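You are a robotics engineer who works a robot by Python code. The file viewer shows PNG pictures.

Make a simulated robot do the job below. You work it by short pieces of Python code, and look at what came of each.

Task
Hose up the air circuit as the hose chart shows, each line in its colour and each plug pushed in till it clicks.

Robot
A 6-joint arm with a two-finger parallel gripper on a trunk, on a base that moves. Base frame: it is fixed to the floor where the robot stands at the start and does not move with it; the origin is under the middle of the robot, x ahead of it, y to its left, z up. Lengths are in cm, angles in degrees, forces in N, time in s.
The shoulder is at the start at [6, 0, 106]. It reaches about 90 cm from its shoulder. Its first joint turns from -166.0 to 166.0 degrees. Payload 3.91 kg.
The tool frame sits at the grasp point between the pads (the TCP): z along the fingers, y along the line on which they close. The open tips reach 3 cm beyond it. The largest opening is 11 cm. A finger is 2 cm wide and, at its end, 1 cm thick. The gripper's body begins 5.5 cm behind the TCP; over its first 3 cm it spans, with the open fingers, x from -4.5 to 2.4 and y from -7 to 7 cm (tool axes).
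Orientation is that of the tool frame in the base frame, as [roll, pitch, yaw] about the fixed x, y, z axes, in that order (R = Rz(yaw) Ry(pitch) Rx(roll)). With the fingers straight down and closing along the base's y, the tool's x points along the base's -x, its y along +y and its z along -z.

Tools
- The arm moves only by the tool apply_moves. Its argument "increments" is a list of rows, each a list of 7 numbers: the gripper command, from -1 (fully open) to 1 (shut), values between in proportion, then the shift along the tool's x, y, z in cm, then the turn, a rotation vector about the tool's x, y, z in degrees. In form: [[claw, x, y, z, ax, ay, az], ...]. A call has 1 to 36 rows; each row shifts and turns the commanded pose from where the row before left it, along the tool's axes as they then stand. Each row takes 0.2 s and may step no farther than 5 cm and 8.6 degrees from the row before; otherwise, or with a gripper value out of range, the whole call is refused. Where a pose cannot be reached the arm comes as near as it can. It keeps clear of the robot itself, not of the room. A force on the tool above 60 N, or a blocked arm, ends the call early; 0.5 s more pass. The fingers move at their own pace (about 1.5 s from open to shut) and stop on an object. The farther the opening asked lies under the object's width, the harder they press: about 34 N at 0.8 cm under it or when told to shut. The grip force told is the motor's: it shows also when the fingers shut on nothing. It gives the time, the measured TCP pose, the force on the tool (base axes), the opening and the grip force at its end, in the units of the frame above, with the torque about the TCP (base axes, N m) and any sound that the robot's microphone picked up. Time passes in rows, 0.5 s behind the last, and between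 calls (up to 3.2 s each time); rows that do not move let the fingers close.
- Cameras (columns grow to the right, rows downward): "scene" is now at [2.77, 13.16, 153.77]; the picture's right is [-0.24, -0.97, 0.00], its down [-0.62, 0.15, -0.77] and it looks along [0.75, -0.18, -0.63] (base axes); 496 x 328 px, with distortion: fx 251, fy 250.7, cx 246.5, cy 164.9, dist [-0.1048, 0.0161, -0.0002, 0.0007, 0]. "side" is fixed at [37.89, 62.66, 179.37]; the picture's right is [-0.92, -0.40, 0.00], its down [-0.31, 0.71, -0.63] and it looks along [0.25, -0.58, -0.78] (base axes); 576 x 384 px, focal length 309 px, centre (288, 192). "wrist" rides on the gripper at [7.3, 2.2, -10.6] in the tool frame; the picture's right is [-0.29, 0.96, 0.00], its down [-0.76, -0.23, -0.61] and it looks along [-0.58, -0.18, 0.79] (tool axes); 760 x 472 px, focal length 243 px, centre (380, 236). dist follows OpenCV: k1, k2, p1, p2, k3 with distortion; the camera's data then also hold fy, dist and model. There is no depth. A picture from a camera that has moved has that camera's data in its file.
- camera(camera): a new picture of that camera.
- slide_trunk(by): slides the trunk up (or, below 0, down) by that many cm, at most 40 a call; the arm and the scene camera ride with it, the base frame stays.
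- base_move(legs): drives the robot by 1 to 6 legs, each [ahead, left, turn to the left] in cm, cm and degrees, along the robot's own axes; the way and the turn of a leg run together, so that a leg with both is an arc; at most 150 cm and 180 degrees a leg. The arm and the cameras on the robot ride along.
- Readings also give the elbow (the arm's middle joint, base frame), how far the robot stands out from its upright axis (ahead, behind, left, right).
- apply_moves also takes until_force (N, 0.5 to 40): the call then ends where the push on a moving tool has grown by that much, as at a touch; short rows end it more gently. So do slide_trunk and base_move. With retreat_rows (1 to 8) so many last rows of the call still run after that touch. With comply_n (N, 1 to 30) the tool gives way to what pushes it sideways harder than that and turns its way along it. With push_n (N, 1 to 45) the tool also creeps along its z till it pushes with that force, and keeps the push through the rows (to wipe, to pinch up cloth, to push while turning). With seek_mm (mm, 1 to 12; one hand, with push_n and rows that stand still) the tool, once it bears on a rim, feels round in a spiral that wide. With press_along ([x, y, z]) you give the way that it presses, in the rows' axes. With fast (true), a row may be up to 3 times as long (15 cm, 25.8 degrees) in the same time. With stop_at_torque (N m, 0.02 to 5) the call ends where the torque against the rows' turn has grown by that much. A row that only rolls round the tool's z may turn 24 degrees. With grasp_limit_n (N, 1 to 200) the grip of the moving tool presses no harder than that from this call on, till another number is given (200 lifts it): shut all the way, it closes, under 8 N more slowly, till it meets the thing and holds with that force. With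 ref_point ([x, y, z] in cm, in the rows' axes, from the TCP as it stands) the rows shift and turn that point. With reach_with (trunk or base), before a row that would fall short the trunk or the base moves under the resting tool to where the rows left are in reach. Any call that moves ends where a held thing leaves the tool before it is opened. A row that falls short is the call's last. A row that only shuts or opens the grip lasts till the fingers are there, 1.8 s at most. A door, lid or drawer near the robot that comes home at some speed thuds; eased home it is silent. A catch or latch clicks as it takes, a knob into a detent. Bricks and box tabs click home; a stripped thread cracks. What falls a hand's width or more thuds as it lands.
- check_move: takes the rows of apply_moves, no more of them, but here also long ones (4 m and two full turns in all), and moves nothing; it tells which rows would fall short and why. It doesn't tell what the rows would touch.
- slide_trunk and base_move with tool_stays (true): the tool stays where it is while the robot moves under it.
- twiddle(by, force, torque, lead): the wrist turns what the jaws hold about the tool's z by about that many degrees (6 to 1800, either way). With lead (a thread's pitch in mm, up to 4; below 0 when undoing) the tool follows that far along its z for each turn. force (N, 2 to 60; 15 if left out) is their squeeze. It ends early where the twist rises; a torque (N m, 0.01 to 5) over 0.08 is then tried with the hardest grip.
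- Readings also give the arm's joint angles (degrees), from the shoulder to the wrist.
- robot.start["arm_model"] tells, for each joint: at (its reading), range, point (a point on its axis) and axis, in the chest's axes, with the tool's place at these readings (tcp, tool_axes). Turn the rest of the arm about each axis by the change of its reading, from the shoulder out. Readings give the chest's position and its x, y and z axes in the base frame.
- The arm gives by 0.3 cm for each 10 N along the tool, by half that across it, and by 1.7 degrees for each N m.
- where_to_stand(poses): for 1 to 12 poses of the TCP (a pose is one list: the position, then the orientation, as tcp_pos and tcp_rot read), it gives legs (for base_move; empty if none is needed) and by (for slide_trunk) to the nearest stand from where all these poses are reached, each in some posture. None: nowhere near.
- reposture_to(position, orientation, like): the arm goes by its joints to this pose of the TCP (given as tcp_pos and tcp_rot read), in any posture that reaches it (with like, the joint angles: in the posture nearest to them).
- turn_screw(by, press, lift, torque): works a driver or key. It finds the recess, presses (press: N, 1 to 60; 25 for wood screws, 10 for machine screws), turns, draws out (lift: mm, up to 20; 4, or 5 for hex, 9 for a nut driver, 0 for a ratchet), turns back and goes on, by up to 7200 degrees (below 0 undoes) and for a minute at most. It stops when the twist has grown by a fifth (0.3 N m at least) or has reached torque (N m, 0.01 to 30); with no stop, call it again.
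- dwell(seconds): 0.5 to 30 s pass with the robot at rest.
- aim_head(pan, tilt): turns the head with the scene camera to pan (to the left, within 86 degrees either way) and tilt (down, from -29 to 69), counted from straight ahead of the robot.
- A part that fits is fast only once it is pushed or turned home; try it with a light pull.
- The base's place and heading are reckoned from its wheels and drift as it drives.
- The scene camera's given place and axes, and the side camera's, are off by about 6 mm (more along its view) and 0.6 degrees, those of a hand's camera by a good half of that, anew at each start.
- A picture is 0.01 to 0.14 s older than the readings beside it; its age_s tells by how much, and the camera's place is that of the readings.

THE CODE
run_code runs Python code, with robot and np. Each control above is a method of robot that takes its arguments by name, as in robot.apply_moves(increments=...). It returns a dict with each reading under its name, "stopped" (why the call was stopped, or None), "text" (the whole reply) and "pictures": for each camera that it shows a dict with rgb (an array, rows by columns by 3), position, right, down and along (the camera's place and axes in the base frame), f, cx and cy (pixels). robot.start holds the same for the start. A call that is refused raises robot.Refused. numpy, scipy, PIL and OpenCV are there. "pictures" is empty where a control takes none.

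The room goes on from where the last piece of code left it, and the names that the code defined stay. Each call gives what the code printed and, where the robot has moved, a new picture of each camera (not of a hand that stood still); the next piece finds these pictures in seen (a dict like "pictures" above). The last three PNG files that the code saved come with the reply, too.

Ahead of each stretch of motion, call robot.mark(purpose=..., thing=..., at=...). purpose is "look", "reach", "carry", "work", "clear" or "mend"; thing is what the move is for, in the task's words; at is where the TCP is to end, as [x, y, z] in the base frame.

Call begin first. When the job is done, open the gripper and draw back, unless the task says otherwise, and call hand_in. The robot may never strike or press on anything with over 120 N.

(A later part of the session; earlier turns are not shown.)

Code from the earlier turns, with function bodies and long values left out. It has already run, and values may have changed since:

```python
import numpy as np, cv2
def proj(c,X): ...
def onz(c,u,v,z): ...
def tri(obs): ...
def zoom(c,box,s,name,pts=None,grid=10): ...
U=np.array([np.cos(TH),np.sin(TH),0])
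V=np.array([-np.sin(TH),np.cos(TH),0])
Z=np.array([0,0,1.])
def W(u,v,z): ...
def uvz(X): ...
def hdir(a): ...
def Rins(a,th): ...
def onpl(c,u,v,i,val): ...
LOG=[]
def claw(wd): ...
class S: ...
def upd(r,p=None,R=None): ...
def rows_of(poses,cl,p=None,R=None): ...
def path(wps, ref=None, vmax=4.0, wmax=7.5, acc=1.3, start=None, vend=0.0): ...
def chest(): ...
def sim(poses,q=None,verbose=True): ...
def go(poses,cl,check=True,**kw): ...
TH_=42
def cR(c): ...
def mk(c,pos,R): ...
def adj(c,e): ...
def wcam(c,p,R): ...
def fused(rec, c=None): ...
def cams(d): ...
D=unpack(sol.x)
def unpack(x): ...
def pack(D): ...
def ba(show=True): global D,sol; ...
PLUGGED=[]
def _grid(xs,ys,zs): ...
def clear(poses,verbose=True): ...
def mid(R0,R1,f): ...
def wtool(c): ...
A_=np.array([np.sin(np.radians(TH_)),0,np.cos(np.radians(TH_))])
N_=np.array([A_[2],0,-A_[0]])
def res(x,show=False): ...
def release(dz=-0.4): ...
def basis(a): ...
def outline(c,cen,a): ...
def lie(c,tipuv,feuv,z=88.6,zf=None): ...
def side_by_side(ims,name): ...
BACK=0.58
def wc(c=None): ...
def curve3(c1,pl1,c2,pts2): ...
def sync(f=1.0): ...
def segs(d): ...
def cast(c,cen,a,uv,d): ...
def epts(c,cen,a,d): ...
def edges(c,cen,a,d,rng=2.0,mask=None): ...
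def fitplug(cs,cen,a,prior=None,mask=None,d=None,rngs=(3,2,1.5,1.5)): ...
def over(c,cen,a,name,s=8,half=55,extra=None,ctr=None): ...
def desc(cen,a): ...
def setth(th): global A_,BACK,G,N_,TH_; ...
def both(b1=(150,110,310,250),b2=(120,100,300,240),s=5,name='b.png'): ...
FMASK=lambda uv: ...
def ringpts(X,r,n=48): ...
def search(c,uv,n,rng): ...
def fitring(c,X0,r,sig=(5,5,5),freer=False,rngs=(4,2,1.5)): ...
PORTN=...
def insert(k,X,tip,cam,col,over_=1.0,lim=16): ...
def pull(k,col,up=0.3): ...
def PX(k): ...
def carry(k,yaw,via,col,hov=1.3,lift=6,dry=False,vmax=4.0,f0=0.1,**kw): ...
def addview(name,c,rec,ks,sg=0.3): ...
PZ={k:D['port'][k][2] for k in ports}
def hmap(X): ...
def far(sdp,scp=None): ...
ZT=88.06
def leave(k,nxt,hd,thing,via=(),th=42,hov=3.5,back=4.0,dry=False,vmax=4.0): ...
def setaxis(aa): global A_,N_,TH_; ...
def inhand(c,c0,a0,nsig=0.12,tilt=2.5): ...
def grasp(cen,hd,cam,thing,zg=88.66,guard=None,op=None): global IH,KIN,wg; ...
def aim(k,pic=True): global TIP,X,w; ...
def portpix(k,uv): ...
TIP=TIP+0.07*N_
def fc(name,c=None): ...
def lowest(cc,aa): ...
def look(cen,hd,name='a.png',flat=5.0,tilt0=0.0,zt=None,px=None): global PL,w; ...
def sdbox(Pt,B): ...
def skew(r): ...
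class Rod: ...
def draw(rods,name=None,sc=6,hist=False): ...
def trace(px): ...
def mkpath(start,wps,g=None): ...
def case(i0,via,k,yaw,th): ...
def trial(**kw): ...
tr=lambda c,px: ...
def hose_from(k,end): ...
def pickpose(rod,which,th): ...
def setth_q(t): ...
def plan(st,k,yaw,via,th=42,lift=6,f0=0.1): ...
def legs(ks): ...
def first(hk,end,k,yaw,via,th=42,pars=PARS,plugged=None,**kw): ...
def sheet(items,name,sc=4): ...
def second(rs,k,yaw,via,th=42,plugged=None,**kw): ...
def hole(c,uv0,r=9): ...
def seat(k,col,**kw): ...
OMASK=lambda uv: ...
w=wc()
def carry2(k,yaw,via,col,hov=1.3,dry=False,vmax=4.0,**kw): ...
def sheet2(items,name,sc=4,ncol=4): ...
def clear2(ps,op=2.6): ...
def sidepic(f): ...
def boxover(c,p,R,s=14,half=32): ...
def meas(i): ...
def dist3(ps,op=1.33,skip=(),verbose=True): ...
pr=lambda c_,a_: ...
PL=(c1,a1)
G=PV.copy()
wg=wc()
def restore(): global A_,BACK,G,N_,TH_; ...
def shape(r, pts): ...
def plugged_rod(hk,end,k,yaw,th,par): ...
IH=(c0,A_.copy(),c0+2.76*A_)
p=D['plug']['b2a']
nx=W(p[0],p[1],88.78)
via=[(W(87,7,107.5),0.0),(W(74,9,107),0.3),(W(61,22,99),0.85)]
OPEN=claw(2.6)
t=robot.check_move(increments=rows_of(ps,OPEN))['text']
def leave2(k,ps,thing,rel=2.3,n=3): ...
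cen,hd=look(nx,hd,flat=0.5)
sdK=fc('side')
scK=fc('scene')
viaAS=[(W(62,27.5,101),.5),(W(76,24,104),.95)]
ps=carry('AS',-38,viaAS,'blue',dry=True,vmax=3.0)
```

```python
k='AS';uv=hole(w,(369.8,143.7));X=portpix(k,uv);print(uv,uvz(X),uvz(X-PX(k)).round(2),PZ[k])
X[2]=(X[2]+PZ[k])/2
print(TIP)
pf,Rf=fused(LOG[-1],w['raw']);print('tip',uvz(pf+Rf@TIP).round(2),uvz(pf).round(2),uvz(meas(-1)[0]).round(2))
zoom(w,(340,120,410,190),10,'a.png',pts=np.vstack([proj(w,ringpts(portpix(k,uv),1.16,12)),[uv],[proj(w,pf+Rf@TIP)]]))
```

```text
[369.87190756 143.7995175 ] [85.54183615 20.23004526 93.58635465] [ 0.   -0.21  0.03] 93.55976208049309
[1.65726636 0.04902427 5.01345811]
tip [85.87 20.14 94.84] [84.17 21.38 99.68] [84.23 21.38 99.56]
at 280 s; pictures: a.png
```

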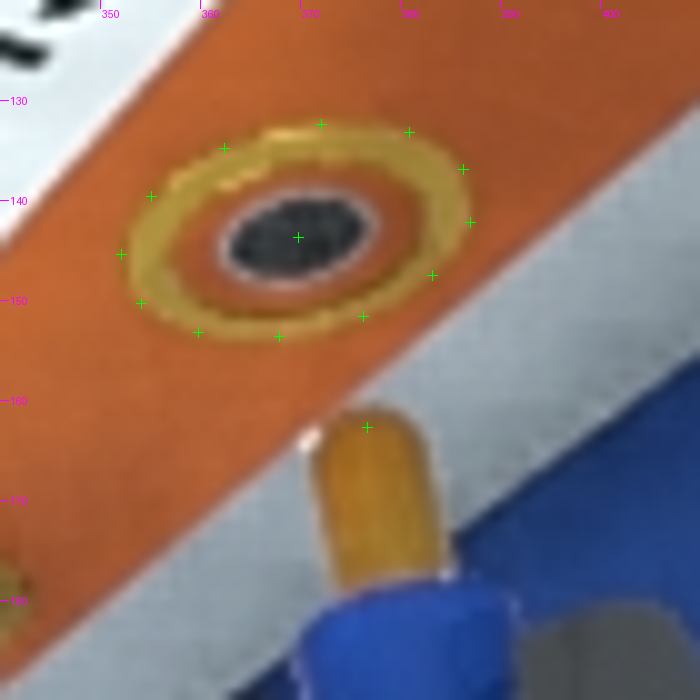

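```python
X=X-0.03*hdir(-46)
r=seat('AS','blue',over_=0.75)
both((240,170,320,240),(190,200,270,270),s=10)
```

```text
shift [-0.48  0.21  0.  ] height 1.27
sim n 12 ok True min [-22.  36.  74. -48.  51.  81.] max [-21.  38.  78. -45.  54.  87.] step [1. 0. 1. 1. 0. 1.] end [-22.  38.  78. -48.  51.  87.]
#101 t282.2 tcp(uvz) [83.63 21.72 97.11] err [ 0.26 -0.17  0.85] [ 0.2 -1.  -0.3] F [ 1.   0.2 14.6] T [-0.12 -0.27  0.02] w 1.36 33.8 q [-21.2  37.3  77.8 -48.2  50.9  86.8] chestz 98.33 stop: None ["joints allow a turn about the tool's z of: [80.0, -260.0]", 'heard: snap', 'stops so far: 1, the hardest at 64 N']
short of seat by 0.09
#102 t283.1 tcp(uvz) [83.74 21.71 97.15] err [ 0.36 -0.18 -0.21] [ 0.6 -0.1 -0.1] F [ 1.5  3.  -5. ] T [0.18 0.01 0.07] w 1.36 34.1 q [-21.   37.1  77.3 -46.7  51.4  85.2] chestz 98.3 stop: None ["joints allow a turn about the tool's z of: [80.0, -250.0]", 'stops so far: 1, the hardest at 64 N']
rose by 0.04
at 283 s; pictures: scene, wrist, side, a.png, b.png
```

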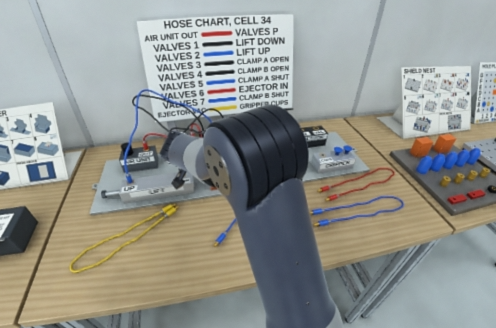

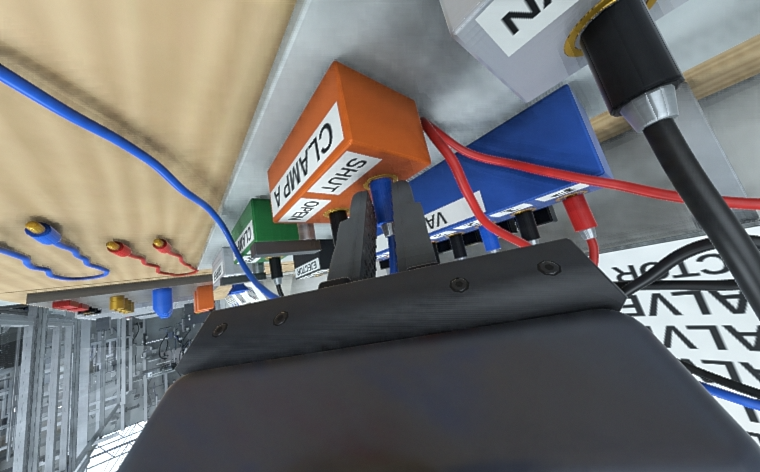

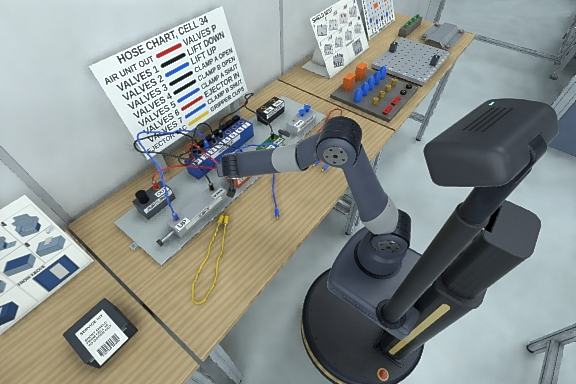

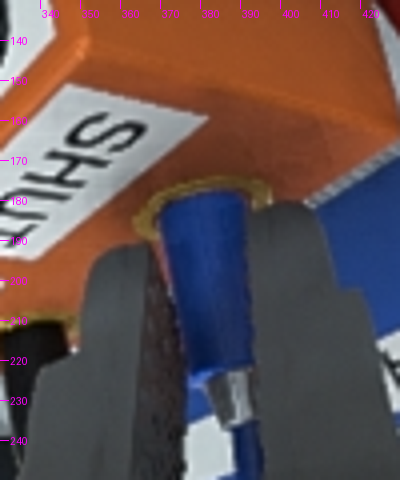

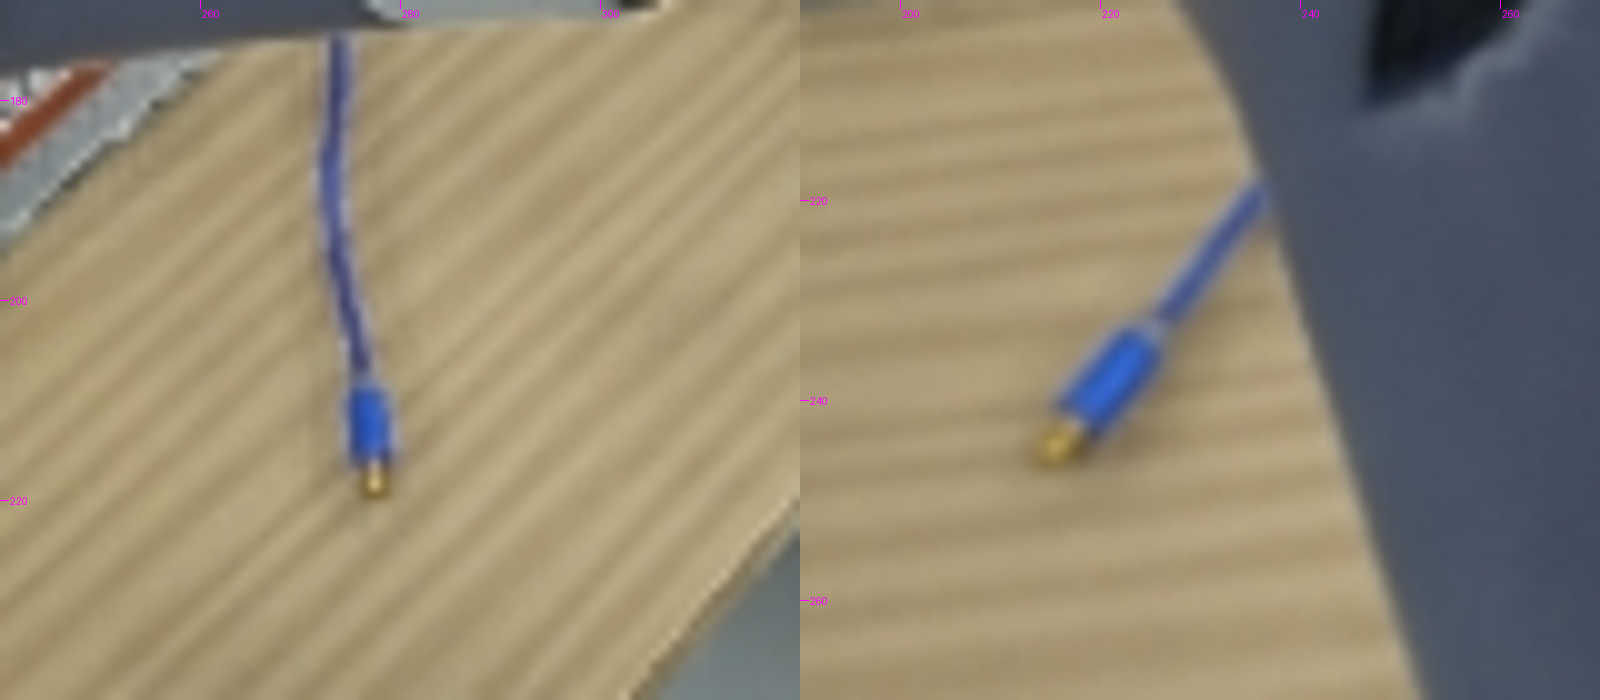

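```python
nx,hd=far([(277.6,219.7),(276.2,206.5)],[(214.2,246.2),(226,231.8)]);print(uvz(nx),hd)
side_by_side([zoom(sdK,(210,85,285,145),11,None),zoom(scK,(225,100,305,165),11,None)],'a.png')
```

```text
tri [61.15 25.2  88.49] [64.73 21.43 89.01] [0.0, 0.0] [0.12, 0.12]
side centre [63.16 23.12 88.8 ] heading 133.7 tilt(tip down) 1.0 5.63
scene centre [63.02 23.16 88.8 ] heading 134.9 tilt(tip down) 1.1 5.29
[63.0880137  23.13670944 88.78      ] 134.28027579365
at 283 s; pictures: a.png
```

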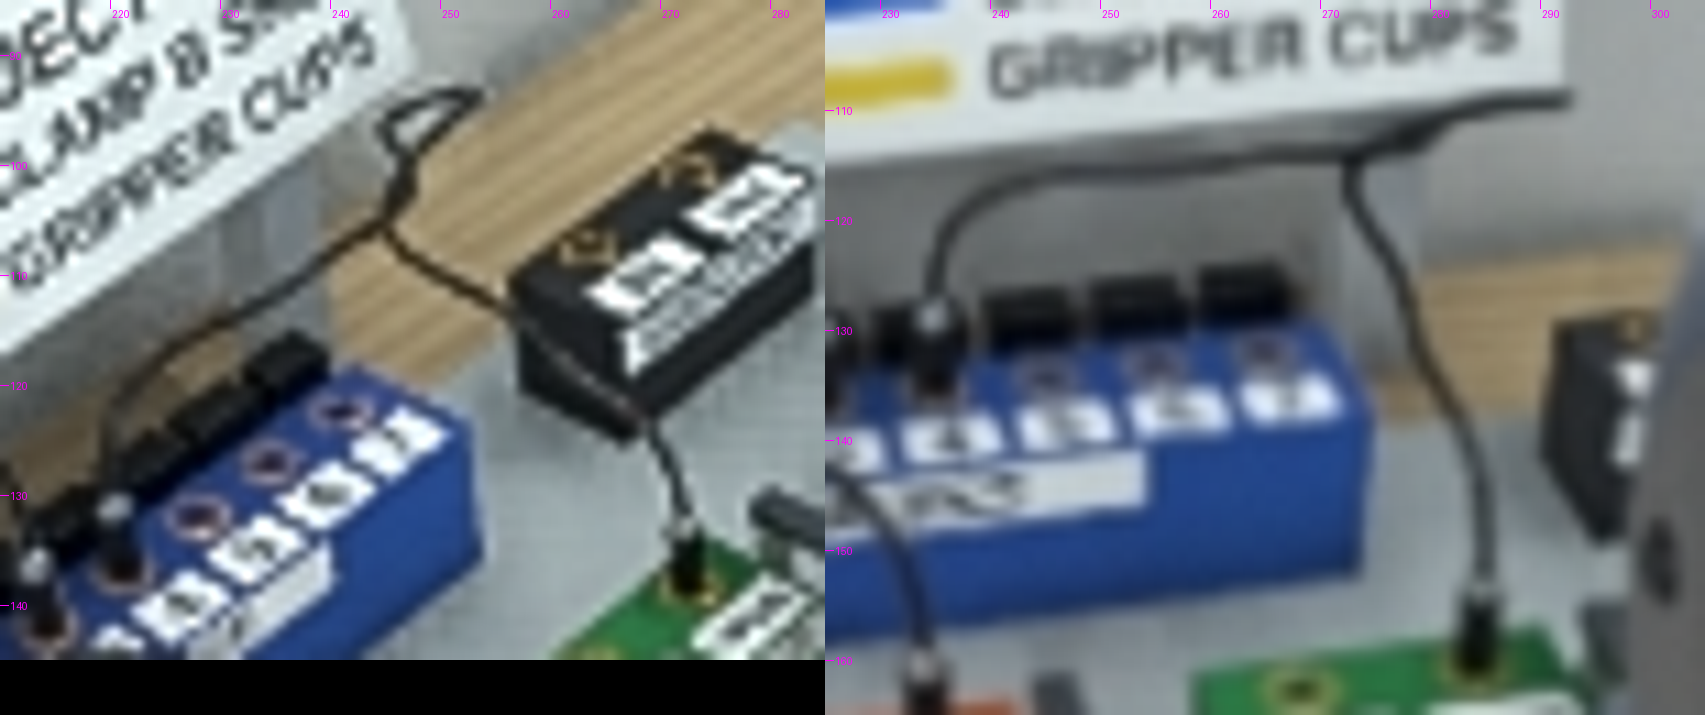

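```python
K3a=curve3(sdK,[(220.3,131),(219.5,126),(220.5,121.7),(225,117),(232,113),(238,109),(245,105),(247,101),(244.7,97),(248,94),(253.5,93.5)],scK,[(235,125),(236.5,120),(241,116.5),(247,115.3),(256,115.3),(265,114.5),(272,114)])
K3b=curve3(sdK,[(272.3,133),(271.5,128),(269,123),(263,118.5),(256,113.5),(249,110),(245,105),(247,101),(253.5,93.5)],scK,[(285,150),(284,141),(280.5,133),(277,125),(273,118)])
print(uvz(tri([(sdK,253.5,93.5),(scK,292.5,109)])[0]))
via=[(W(78,25,100),0.1),(W(69,24,97.5),0.6)]
ps=leave('AS',nx,hd,"blue hose (VALVES 5 line), second plug",via=via,th=43,hov=3.0,back=4,dry=True);dist3(ps[2:],2.6)
print(robot.check_move(increments=rows_of(ps,OPEN))['text'])
```

```text
(235, 125) [ 99.91  11.83 100.73] [0.02, 0.02] [220. 128.]
(236.5, 120) [ 99.95  11.24 102.66] [0.0, 0.0] [220. 124.]
(241, 116.5) [ 99.56   9.71 104.05] [0.01, 0.01] [223. 119.]
(247, 115.3) [ 99.31   7.63 104.43] [0.01, 0.01] [227. 116.]
(256, 115.3) [ 99.45   4.37 103.98] [0.02, 0.02] [233. 112.]
(265, 114.5) [ 99.39   1.13 103.93] [0.02, 0.02] [239. 109.]
(272, 114) [ 98.67  -1.22 104.27] [0.02, 0.02] [244. 106.]
(285, 150) [85.23 -1.8  98.07] [0.01, 0.01] [272. 130.]
(284, 141) [ 85.91  -1.38 101.21] [0.0, 0.0] [269. 124.]
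(280.5, 133) [ 88.31  -0.88 102.8 ] [0.01, 0.01] [264. 119.]
(277, 125) [ 92.31  -0.99 103.49] [0.01, 0.01] [256. 113.]
(273, 118) [ 96.09  -0.75 104.1 ] [0.01, 0.01] [248. 109.]
[101.49073553 -10.03895998 103.92508637]
G [-0.62  0.    2.59] BACK 0.57
clear [('body', 7.4, 15), ('cam', 12.3, 0), ('fing', 2.7, 0)]
sim n 17 ok True min [-27.  24.  77. -47.  51.  36.] max [ 2. 39. 82. 31. 95. 85.] step [3. 3. 1. 8. 4. 5.] end [ 2. 39. 82. 31. 95. 36.]
body/fingers/cam (dist,pose,box) [(6.78, 14, 7), (3.16, 14, 0), (13.27, 0, 2)]
every row is in reach
at 283 s; pictures: scene, wrist, side
```

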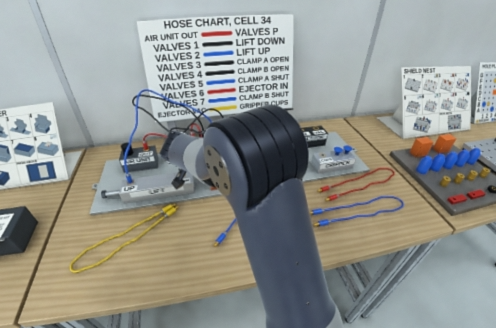

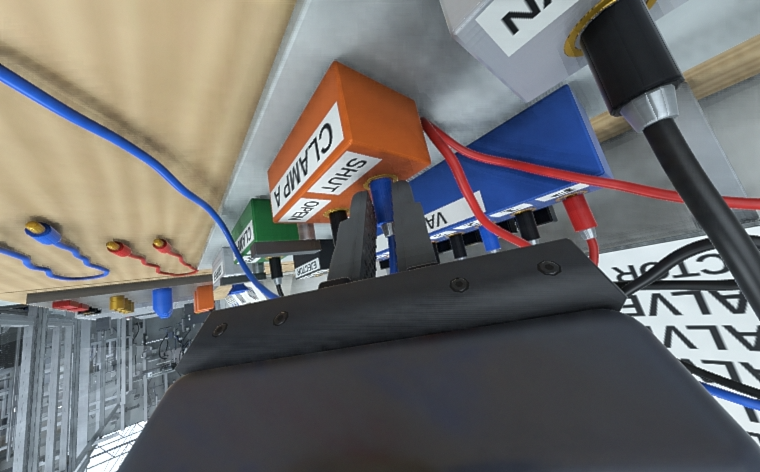

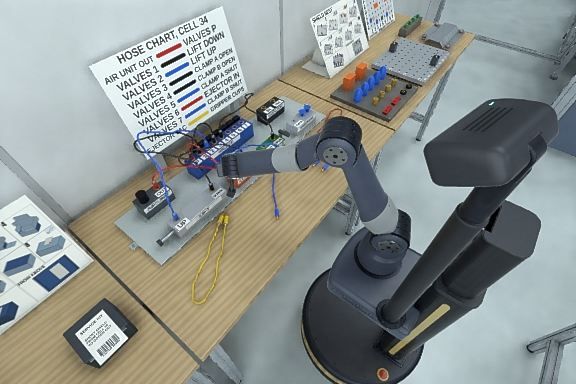

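```python
r=leave2('AS',ps,"blue hose (VALVES 5 line), second plug",rel=2.4)
cen,hd=look(nx,hd,flat=4,tilt0=3)
both((190,80,350,240),(170,90,350,270))
```

```text
#103 t283.8 tcp(uvz) [83.51 21.47 96.98] err [ 0.13 -0.42 -0.03] [ 0.6  0.  -0.1] F [-0.7 -0.4  0.3] T [-0.01  0.03  0.  ] w 2.46 0.1 q [-20.9  37.   77.6 -46.7  51.3  85.3] chestz 98.33 stop: None ["joints allow a turn about the tool's z of: [80.0, -250.0]", 'stops so far: 1, the hardest at 64 N']
sim n 17 ok True min [-27.  24.  78. -47.  51.  36.] max [ 2. 40. 82. 31. 95. 85.] step [3. 3. 1. 8. 4. 5.] end [ 2. 40. 82. 31. 95. 36.]
#104 t287.8 tcp(uvz) [64.79 21.55 93.91] err [ 0.27 -0.13 -0.08] [ 0.5 -0.3 -0.2] F [-0.2  0.1 -0.1] T [ 0.02 -0.03 -0.01] w 2.65 0.1 q [ 2.1 39.7 82.2 31.1 94.8 36. ] chestz 98.28 stop: None ["joints allow a turn about the tool's z of: [130.0, -200.0]", 'stops so far: 1, the hardest at 64 N']
centre [62.87 23.12 88.4 ] heading 135.8 tilt(tip down) -5.0 rms 0.61 n 83
 free: centre [62.85 23.13 88.34] heading 135.7 tilt(tip down) -6.1 rms 0.45
at 288 s; pictures: scene, wrist, side, a.png, b.png
```

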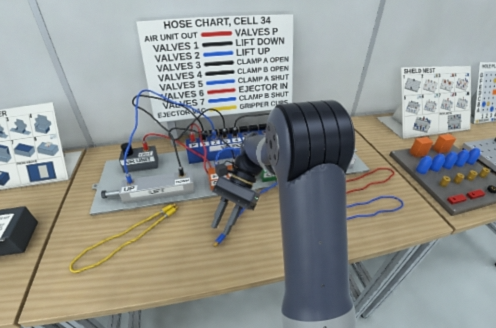

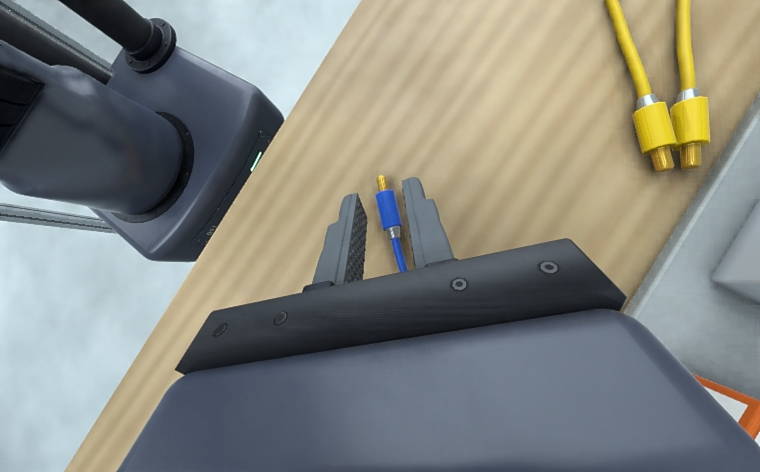

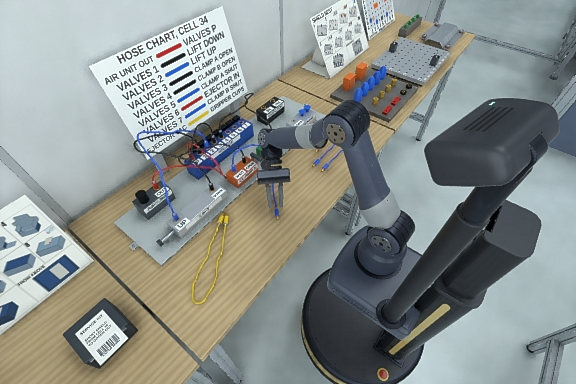

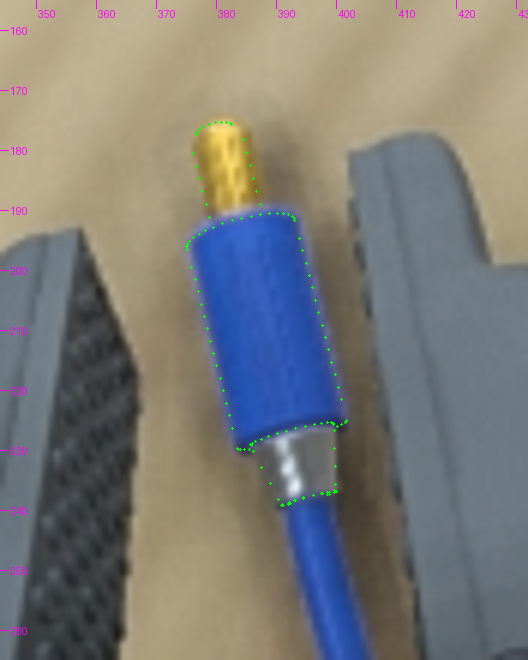

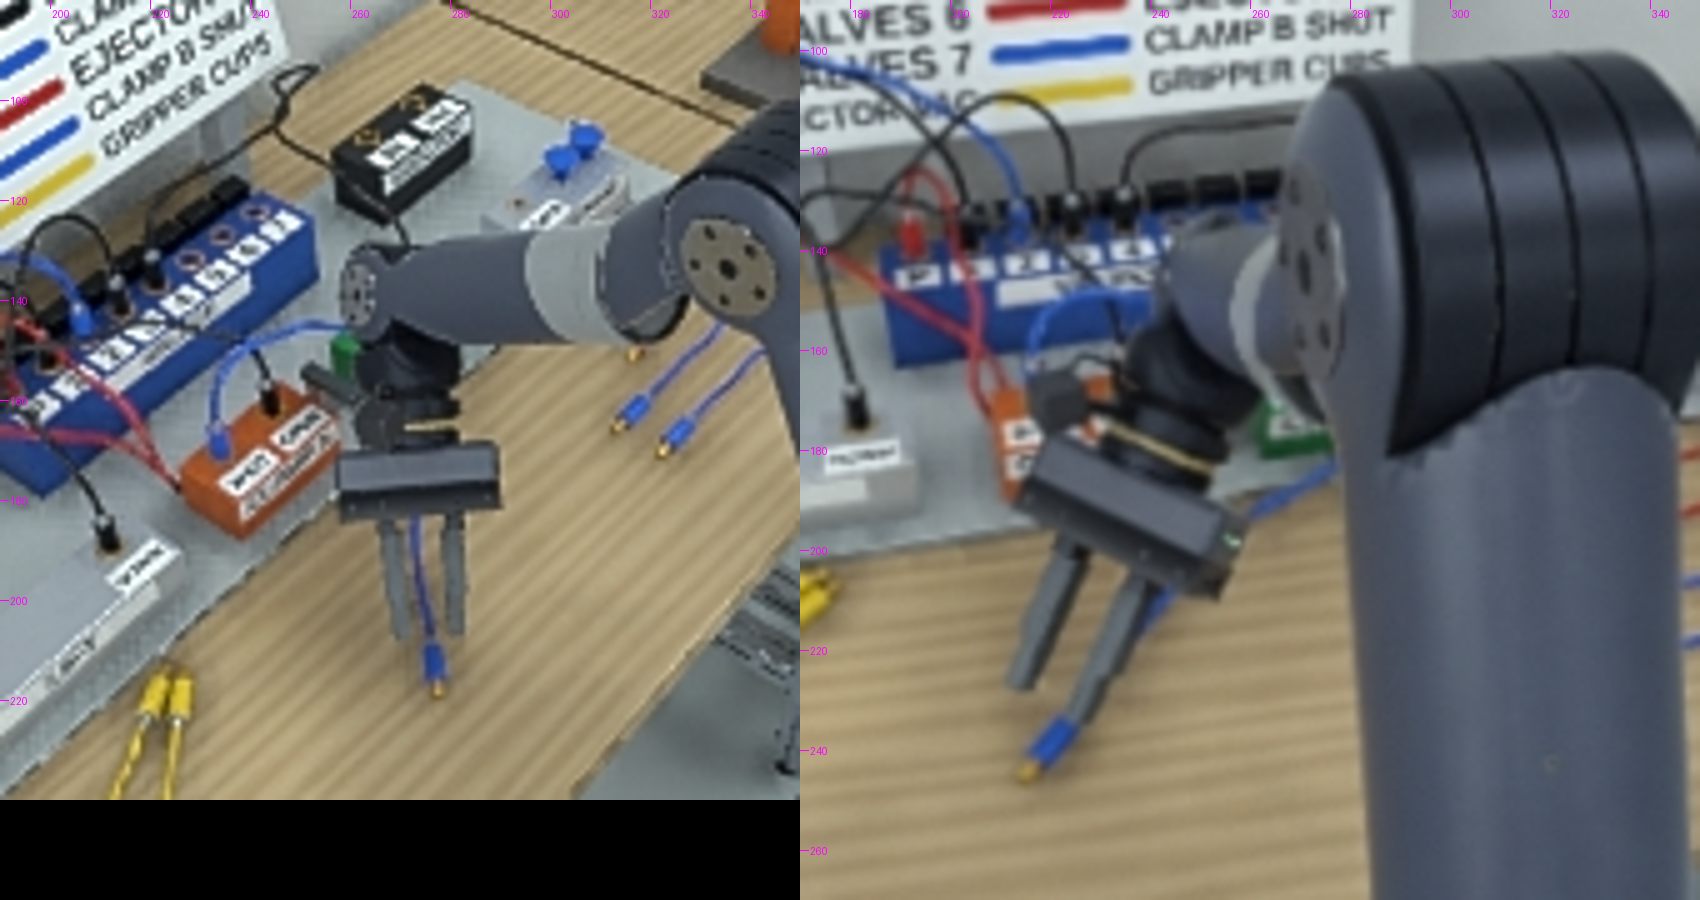

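```python
def look2(cen,hd,name='a.png',flat=3.0,tilt0=0.0,zt=None,px=None,new=True):
    global w,PL
    zt=ZT if zt is None else zt
    if new: w=wc()
    t=np.radians(tilt0);a=hdir(hd)*np.cos(t)-Z*np.sin(t)
    cen=cen.copy();cen[2]+=zt-lowest(cen,a)
    if px:
        A=onz(w,*px[0],(cen+2.76*a)[2]);B=onz(w,*px[1],(cen-2.22*a)[2]);a=(A-B)/np.linalg.norm(A-B);cen=(A+B)/2-0.27*a
    pr=lambda cc,aa: np.tile(np.array([(lowest(cc,aa)-zt)/0.04,(np.arcsin(aa[2])+t)/np.radians(flat)])/10,100)
    best=None
    for du,dv in ([(0,0)] if px else [(0,0),(0.4,0),(-0.4,0),(0,0.4),(0,-0.4),(0.8,0),(-0.8,0)]):
        cc,aa,rms,E=fitplug(w,cen+du*np.cross(a,Z)+dv*a*[1,1,0],a,prior=pr,rngs=(4,3,2,1.5,1.5),mask=OMASK)
        rms*=np.sqrt(1+200/max(1,E[0][0].sum()))
        sc=(E[0][0]*E[0][3]).sum()/(0.4+rms)
        if best is None or sc>best[0]: best=(sc,cc,aa,rms,E)
    sc,cc,aa,rms,E=best
    print(desc(cc,aa),'rms',round(rms,2),'n',E[0][0].sum())
    im=over(w,cc,aa,name,s=6); PL=(cc,aa)
    return cc,float(np.degrees(np.arctan2(aa@V,aa@U)))
ims=[]
for t0_ in(-4,0,4,8):
    look2(nx,135.5,flat=0.3,tilt0=t0_,new=False,name=None);ims.append(over(w,*PL,None,s=6,half=45))
side_by_side(ims,'a.png')
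cen,hd=look2(nx,135.5,flat=3,tilt0=1,new=False,name=None)
```

```text
centre [62.99 23.06 88.83] heading 135.8 tilt(tip down) -3.8 rms 0.52 n 79
centre [63.02 23.07 88.77] heading 134.2 tilt(tip down) -0.0 rms 0.5 n 80
centre [63.05 23.05 88.87] heading 134.8 tilt(tip down) 3.9 rms 0.57 n 78
centre [63.08 23.04 88.95] heading 134.9 tilt(tip down) 7.9 rms 0.58 n 72
centre [63.02 23.07 88.77] heading 134.2 tilt(tip down) -0.0 rms 0.5 n 80
at 288 s; pictures: a.png
```

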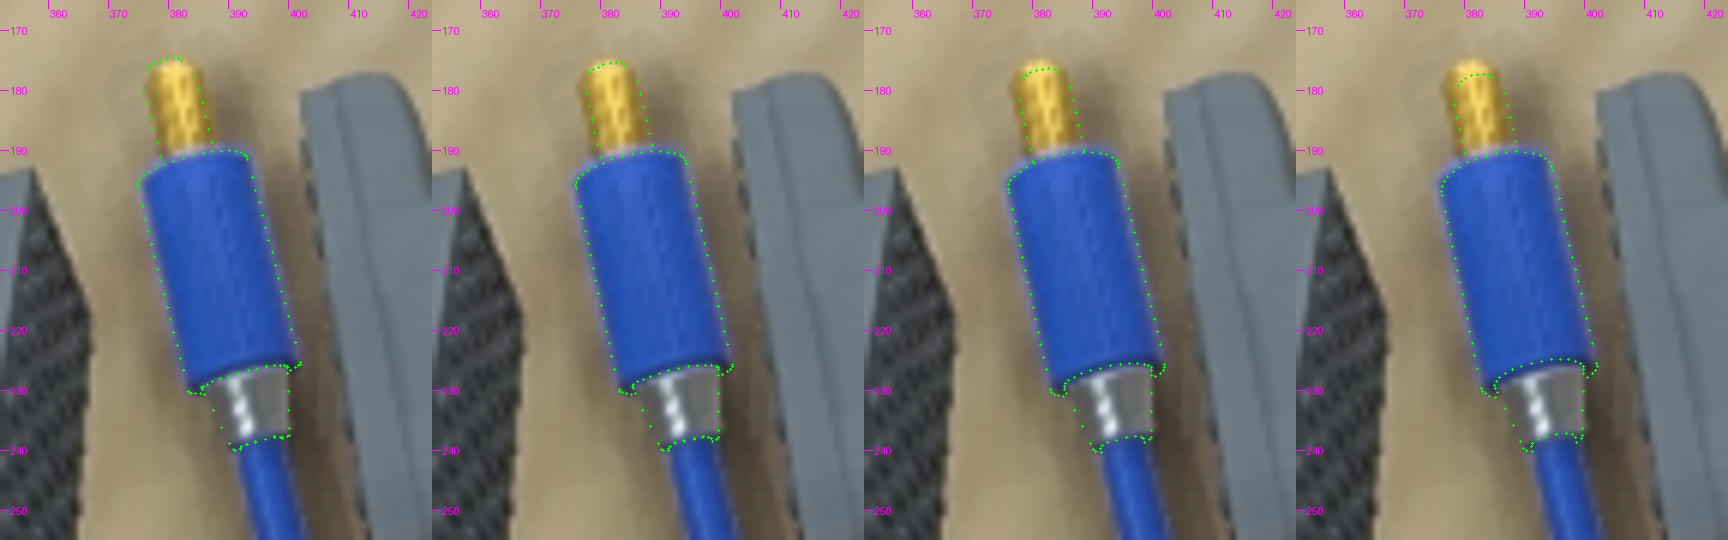

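```python
SAVE=(TH_,G.copy(),A_.copy(),N_.copy(),BACK);PLs=PL
base=first('b2','a','AS',-38,[((62,27.5,101),.5),((76,24,104),.95)],pars=[dict(EI=17,mu=0.38,kt=0.45,wl=0.005,mp=0.085),dict(EI=16,mu=0.35,kt=0.8,wl=0.005,mp=0.06),dict(EI=17,mu=0.25,kt=0.4)],plugged=[k for k in PLUGGED if k!='AS'])
it2=[base]
for via in [[((66,17,103),.5),((74,8,108),.9),((88,7,105),1),((96,7.5,102),1)],[((66,14,101),.6),((75,6,104),1),((88,6.5,103.5),1),((96,7.5,102),1)],[((65,20,106),.6),((74,9,112),1),((88,7,106),1),((96,7.5,102),1)]]:
    it2.append(second(base,'V5',5,via))
sheet2(it2,'b.png');restore();PL=PLs
r=grasp(cen,hd,w,"blue hose (VALVES 5 line), second plug")
over(wtool(wg),IH[0],IH[1],'a.png',s=6,half=65,ctr=(380,178))
```

```text
b2 a AS -38 [[60.5, 24.5, 88.8, 132.6, -0.3], [63.4, 23.3, 88.9, 131.8, -2.5], [64.2, 22.4, 88.9, 129.7, 2.8]] min u 51.1
 then V5 5 fmax [np.float64(0.4), np.float64(0.6), np.float64(0.3)] apex [[87.0, -4.0, 98.0], [103.0, 28.0, 115.0], [97.0, 23.0, 122.0]]
 then V5 5 fmax [np.float64(0.4), np.float64(1.0), np.float64(0.3)] apex [[100.0, 26.0, 119.0], [103.0, 28.0, 115.0], [97.0, 23.0, 122.0]]
 then V5 5 fmax [np.float64(0.3), np.float64(0.4), np.float64(0.3)] apex [[102.0, 28.0, 117.0], [103.0, 28.0, 115.0], [97.0, 23.0, 122.0]]
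clear [('body', 4.3, 3), ('cam', 14.4, 3), ('fing', 0.0, 3)]
sim n 6 ok True min [ 2. 40. 82. 30. 91. 34.] max [ 2. 42. 84. 31. 95. 36.] step [0. 1. 1. 0. 1. 1.] end [ 2. 42. 84. 30. 91. 34.]
#105 t289.4 tcp(uvz) [64.71 21.62 90.75] err [ 0.45 -0.1  -0.1 ] [ 0.5 -0.  -0.4] F [ 0.5 -0.8  2.7] T [0.05 0.04 0.03] w 1.34 34.2 q [ 2.  42.9 83.2 30.8 91.5 34.2] chestz 98.29 stop: None ['mean force: [0.21, -0.17, 1.31]', "joints allow a turn about the tool's z of: [130.0, -200.0]", 'stops so far: 1, the hardest at 64 N']
G [63.68 22.62 88.57]
by kinematics: s 0.79 n 0.21 angle 42.7
in hand: centre s 0.73 n 0.21 | tip s 3.49 n 0.21 y -0.05 | angle 42.7 yaw -0.5 rms 0.40
at 289 s; pictures: scene, wrist, side, b.png, a.png
```

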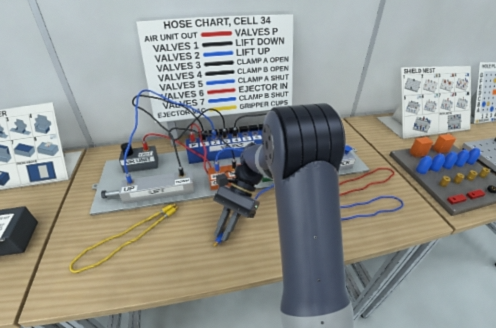

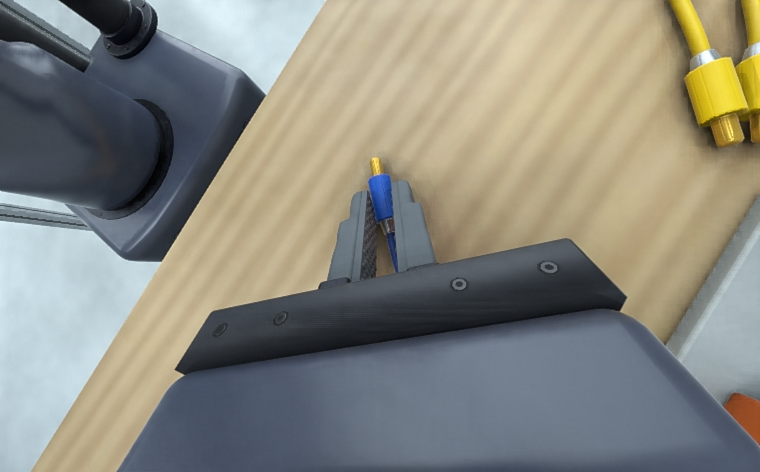

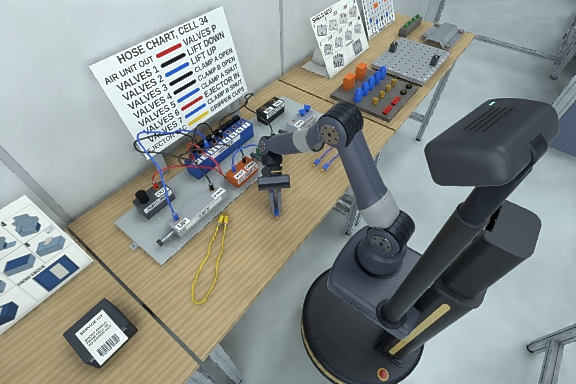

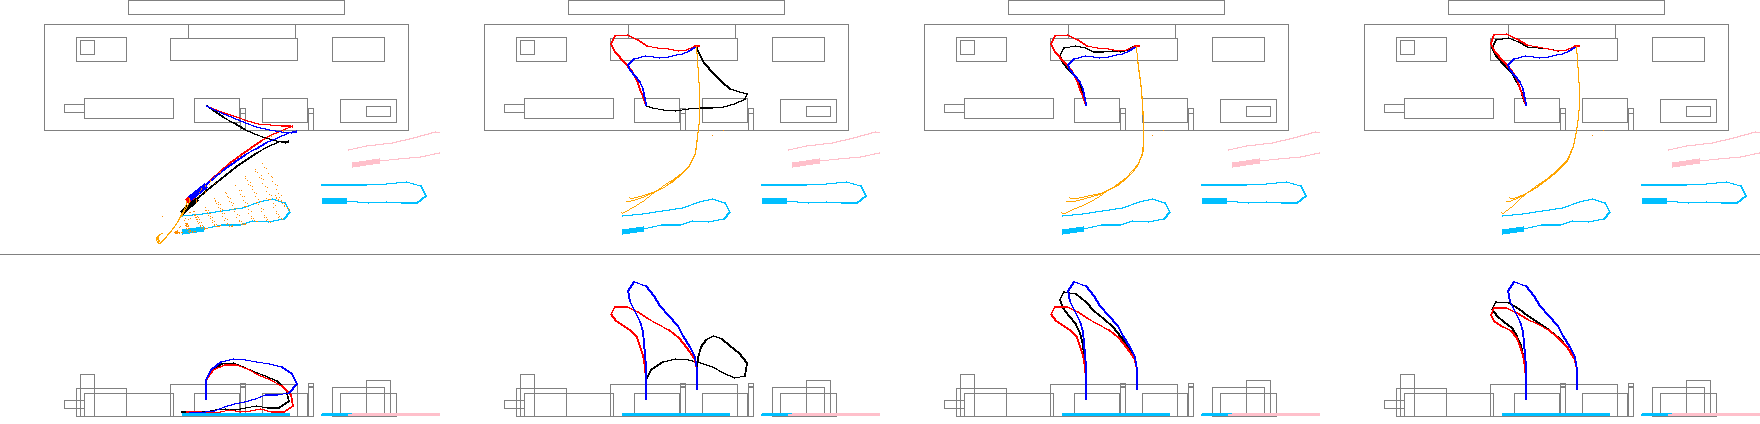

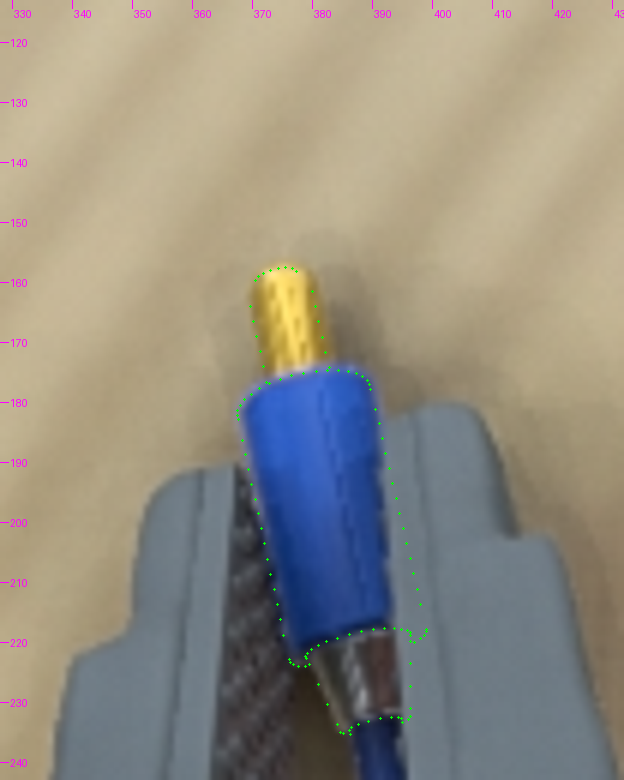

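```python
Ri=Rins(5,TH_);R0=S.R.copy();g0=S.p+S.R@G
ps=path([(g0+Z*6,mid(R0,Ri,0.12)),(W(66,18,105),mid(R0,Ri,.6)),(W(76,8,109.5),Ri)],vmax=3.5);dist3(ps[2:]);print(len(ps))
robot.mark(purpose="carry",thing="blue hose plug to VALVES 5",at=list(ps[-1][0]))
r=go(ps,1.0)
both((170,60,350,220),(150,50,350,210))
```

```text
body/fingers/cam (dist,pose,box) [(10.82, 0, 7), (5.86, 0, 0), (20.73, 0, 7)]
16
sim n 16 ok True min [ -5.   3.  83.   5.  39. -23.] max [10. 43. 94. 31. 92. 35.] step [ 4.  6.  2.  4.  7. 10.] end [ 10.   6.  94.  16.  39. -23.]
#106 t293.7 tcp(uvz) [ 73.94   7.46 110.82] err [ 0.14 -0.34 -0.16] [ 0.1  0.  -0.4] F [ 0.2 -0.6 -0.7] T [-0.    0.02  0.  ] w 1.34 34.2 q [ 10.4   6.   94.4  16.1  38.8 -23.5] chestz 98.28 stop: None ["joints allow a turn about the tool's z of: [190.0, -150.0]", 'stops so far: 1, the hardest at 64 N']
at 294 s; pictures: scene, wrist, side, b.png
```

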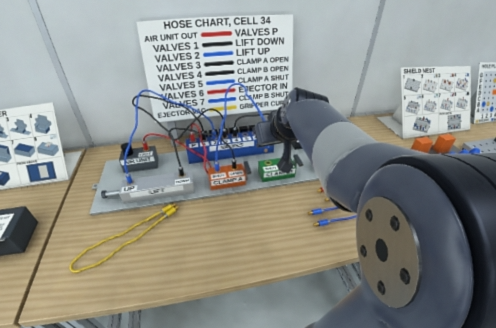

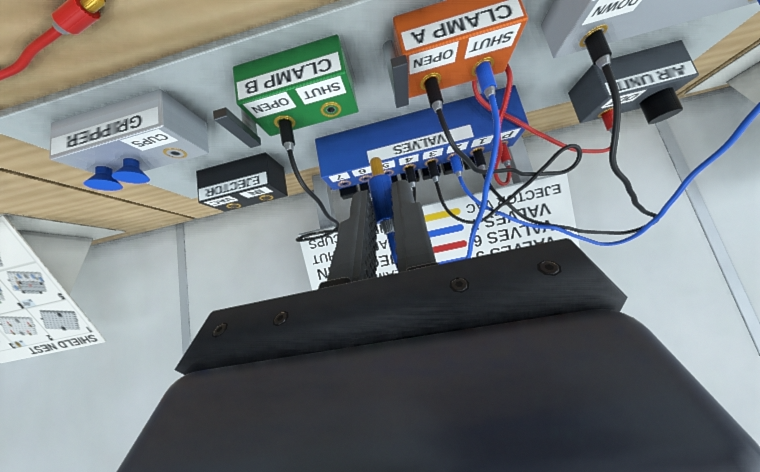

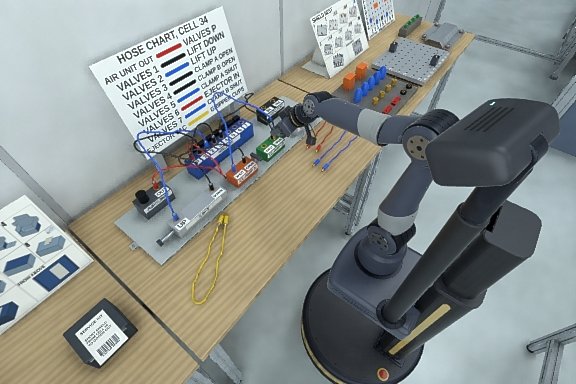

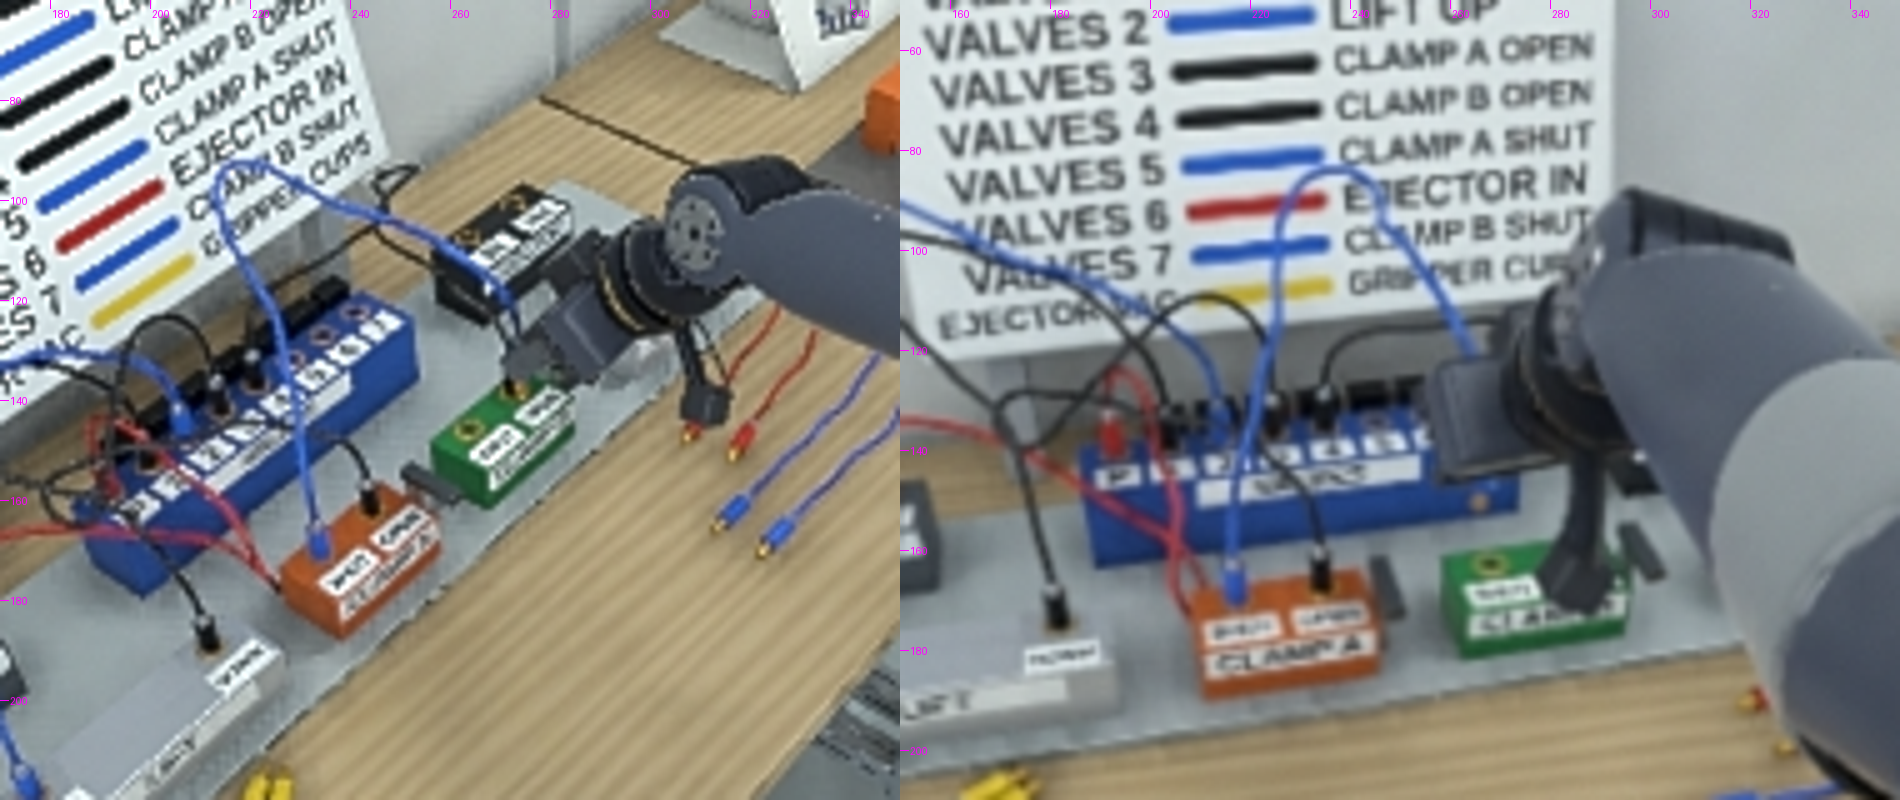

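```python
viaV=[(W(87,7,105),1),(W(95.5,7.5,101.8),1)]
ps=carry2('V5',5,viaV,'blue',dry=True,vmax=3.0);dist3(ps)
r=carry2('V5',5,viaV,'blue',vmax=3.0)
both((170,60,350,220),(150,50,350,210))
```

```text
clear [('body', 10.9, 6), ('cam', 8.2, 10), ('fing', 3.4, 10)]
sim n 11 ok True min [  6.   6.  50.  11.  35. -24.] max [ 10.  48.  94.  17.  40. -17.] step [1. 5. 7. 1. 2. 2.] end [  6.  48.  50.  11.  40. -17.]
body/fingers/cam (dist,pose,box) [(8.46, 10, 27), (1.37, 10, 27), (7.39, 10, 24)]
clear [('body', 10.9, 6), ('cam', 8.2, 10), ('fing', 3.4, 10)]
sim n 11 ok True min [  6.   6.  50.  11.  35. -24.] max [ 10.  48.  94.  17.  40. -17.] step [1. 5. 7. 1. 2. 2.] end [  6.  48.  50.  11.  40. -17.]
sim n 11 ok True min [  6.   6.  50.  11.  35. -24.] max [ 10.  48.  94.  17.  40. -17.] step [1. 5. 7. 1. 2. 2.] end [  6.  48.  50.  11.  40. -17.]
#107 t297.3 tcp(uvz) [ 98.72   7.32 102.16] err [ 0.22 -0.39 -0.1 ] [ 0.1  0.  -0.4] F [-0.8  1.   0.3] T [-0.03 -0.04 -0.01] w 1.34 34.4 q [  6.3  48.1  49.9  11.4  40.2 -16.5] chestz 98.28 stop: None ["joints allow a turn about the tool's z of: [190.0, -150.0]", 'stops so far: 1, the hardest at 64 N']
in hand: centre s 0.78 n 0.19 | tip s 3.54 n 0.20 y -0.07 | angle 43.0 yaw -1.2 rms 0.46
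port [100.49   7.97  96.02] vs map [0.   0.14 0.03] r 1.156 n 48 tip [100.77   7.55  97.21] G [100.97   7.53 100.72]
at 298 s; pictures: scene, wrist, side, a.png, b.png
```

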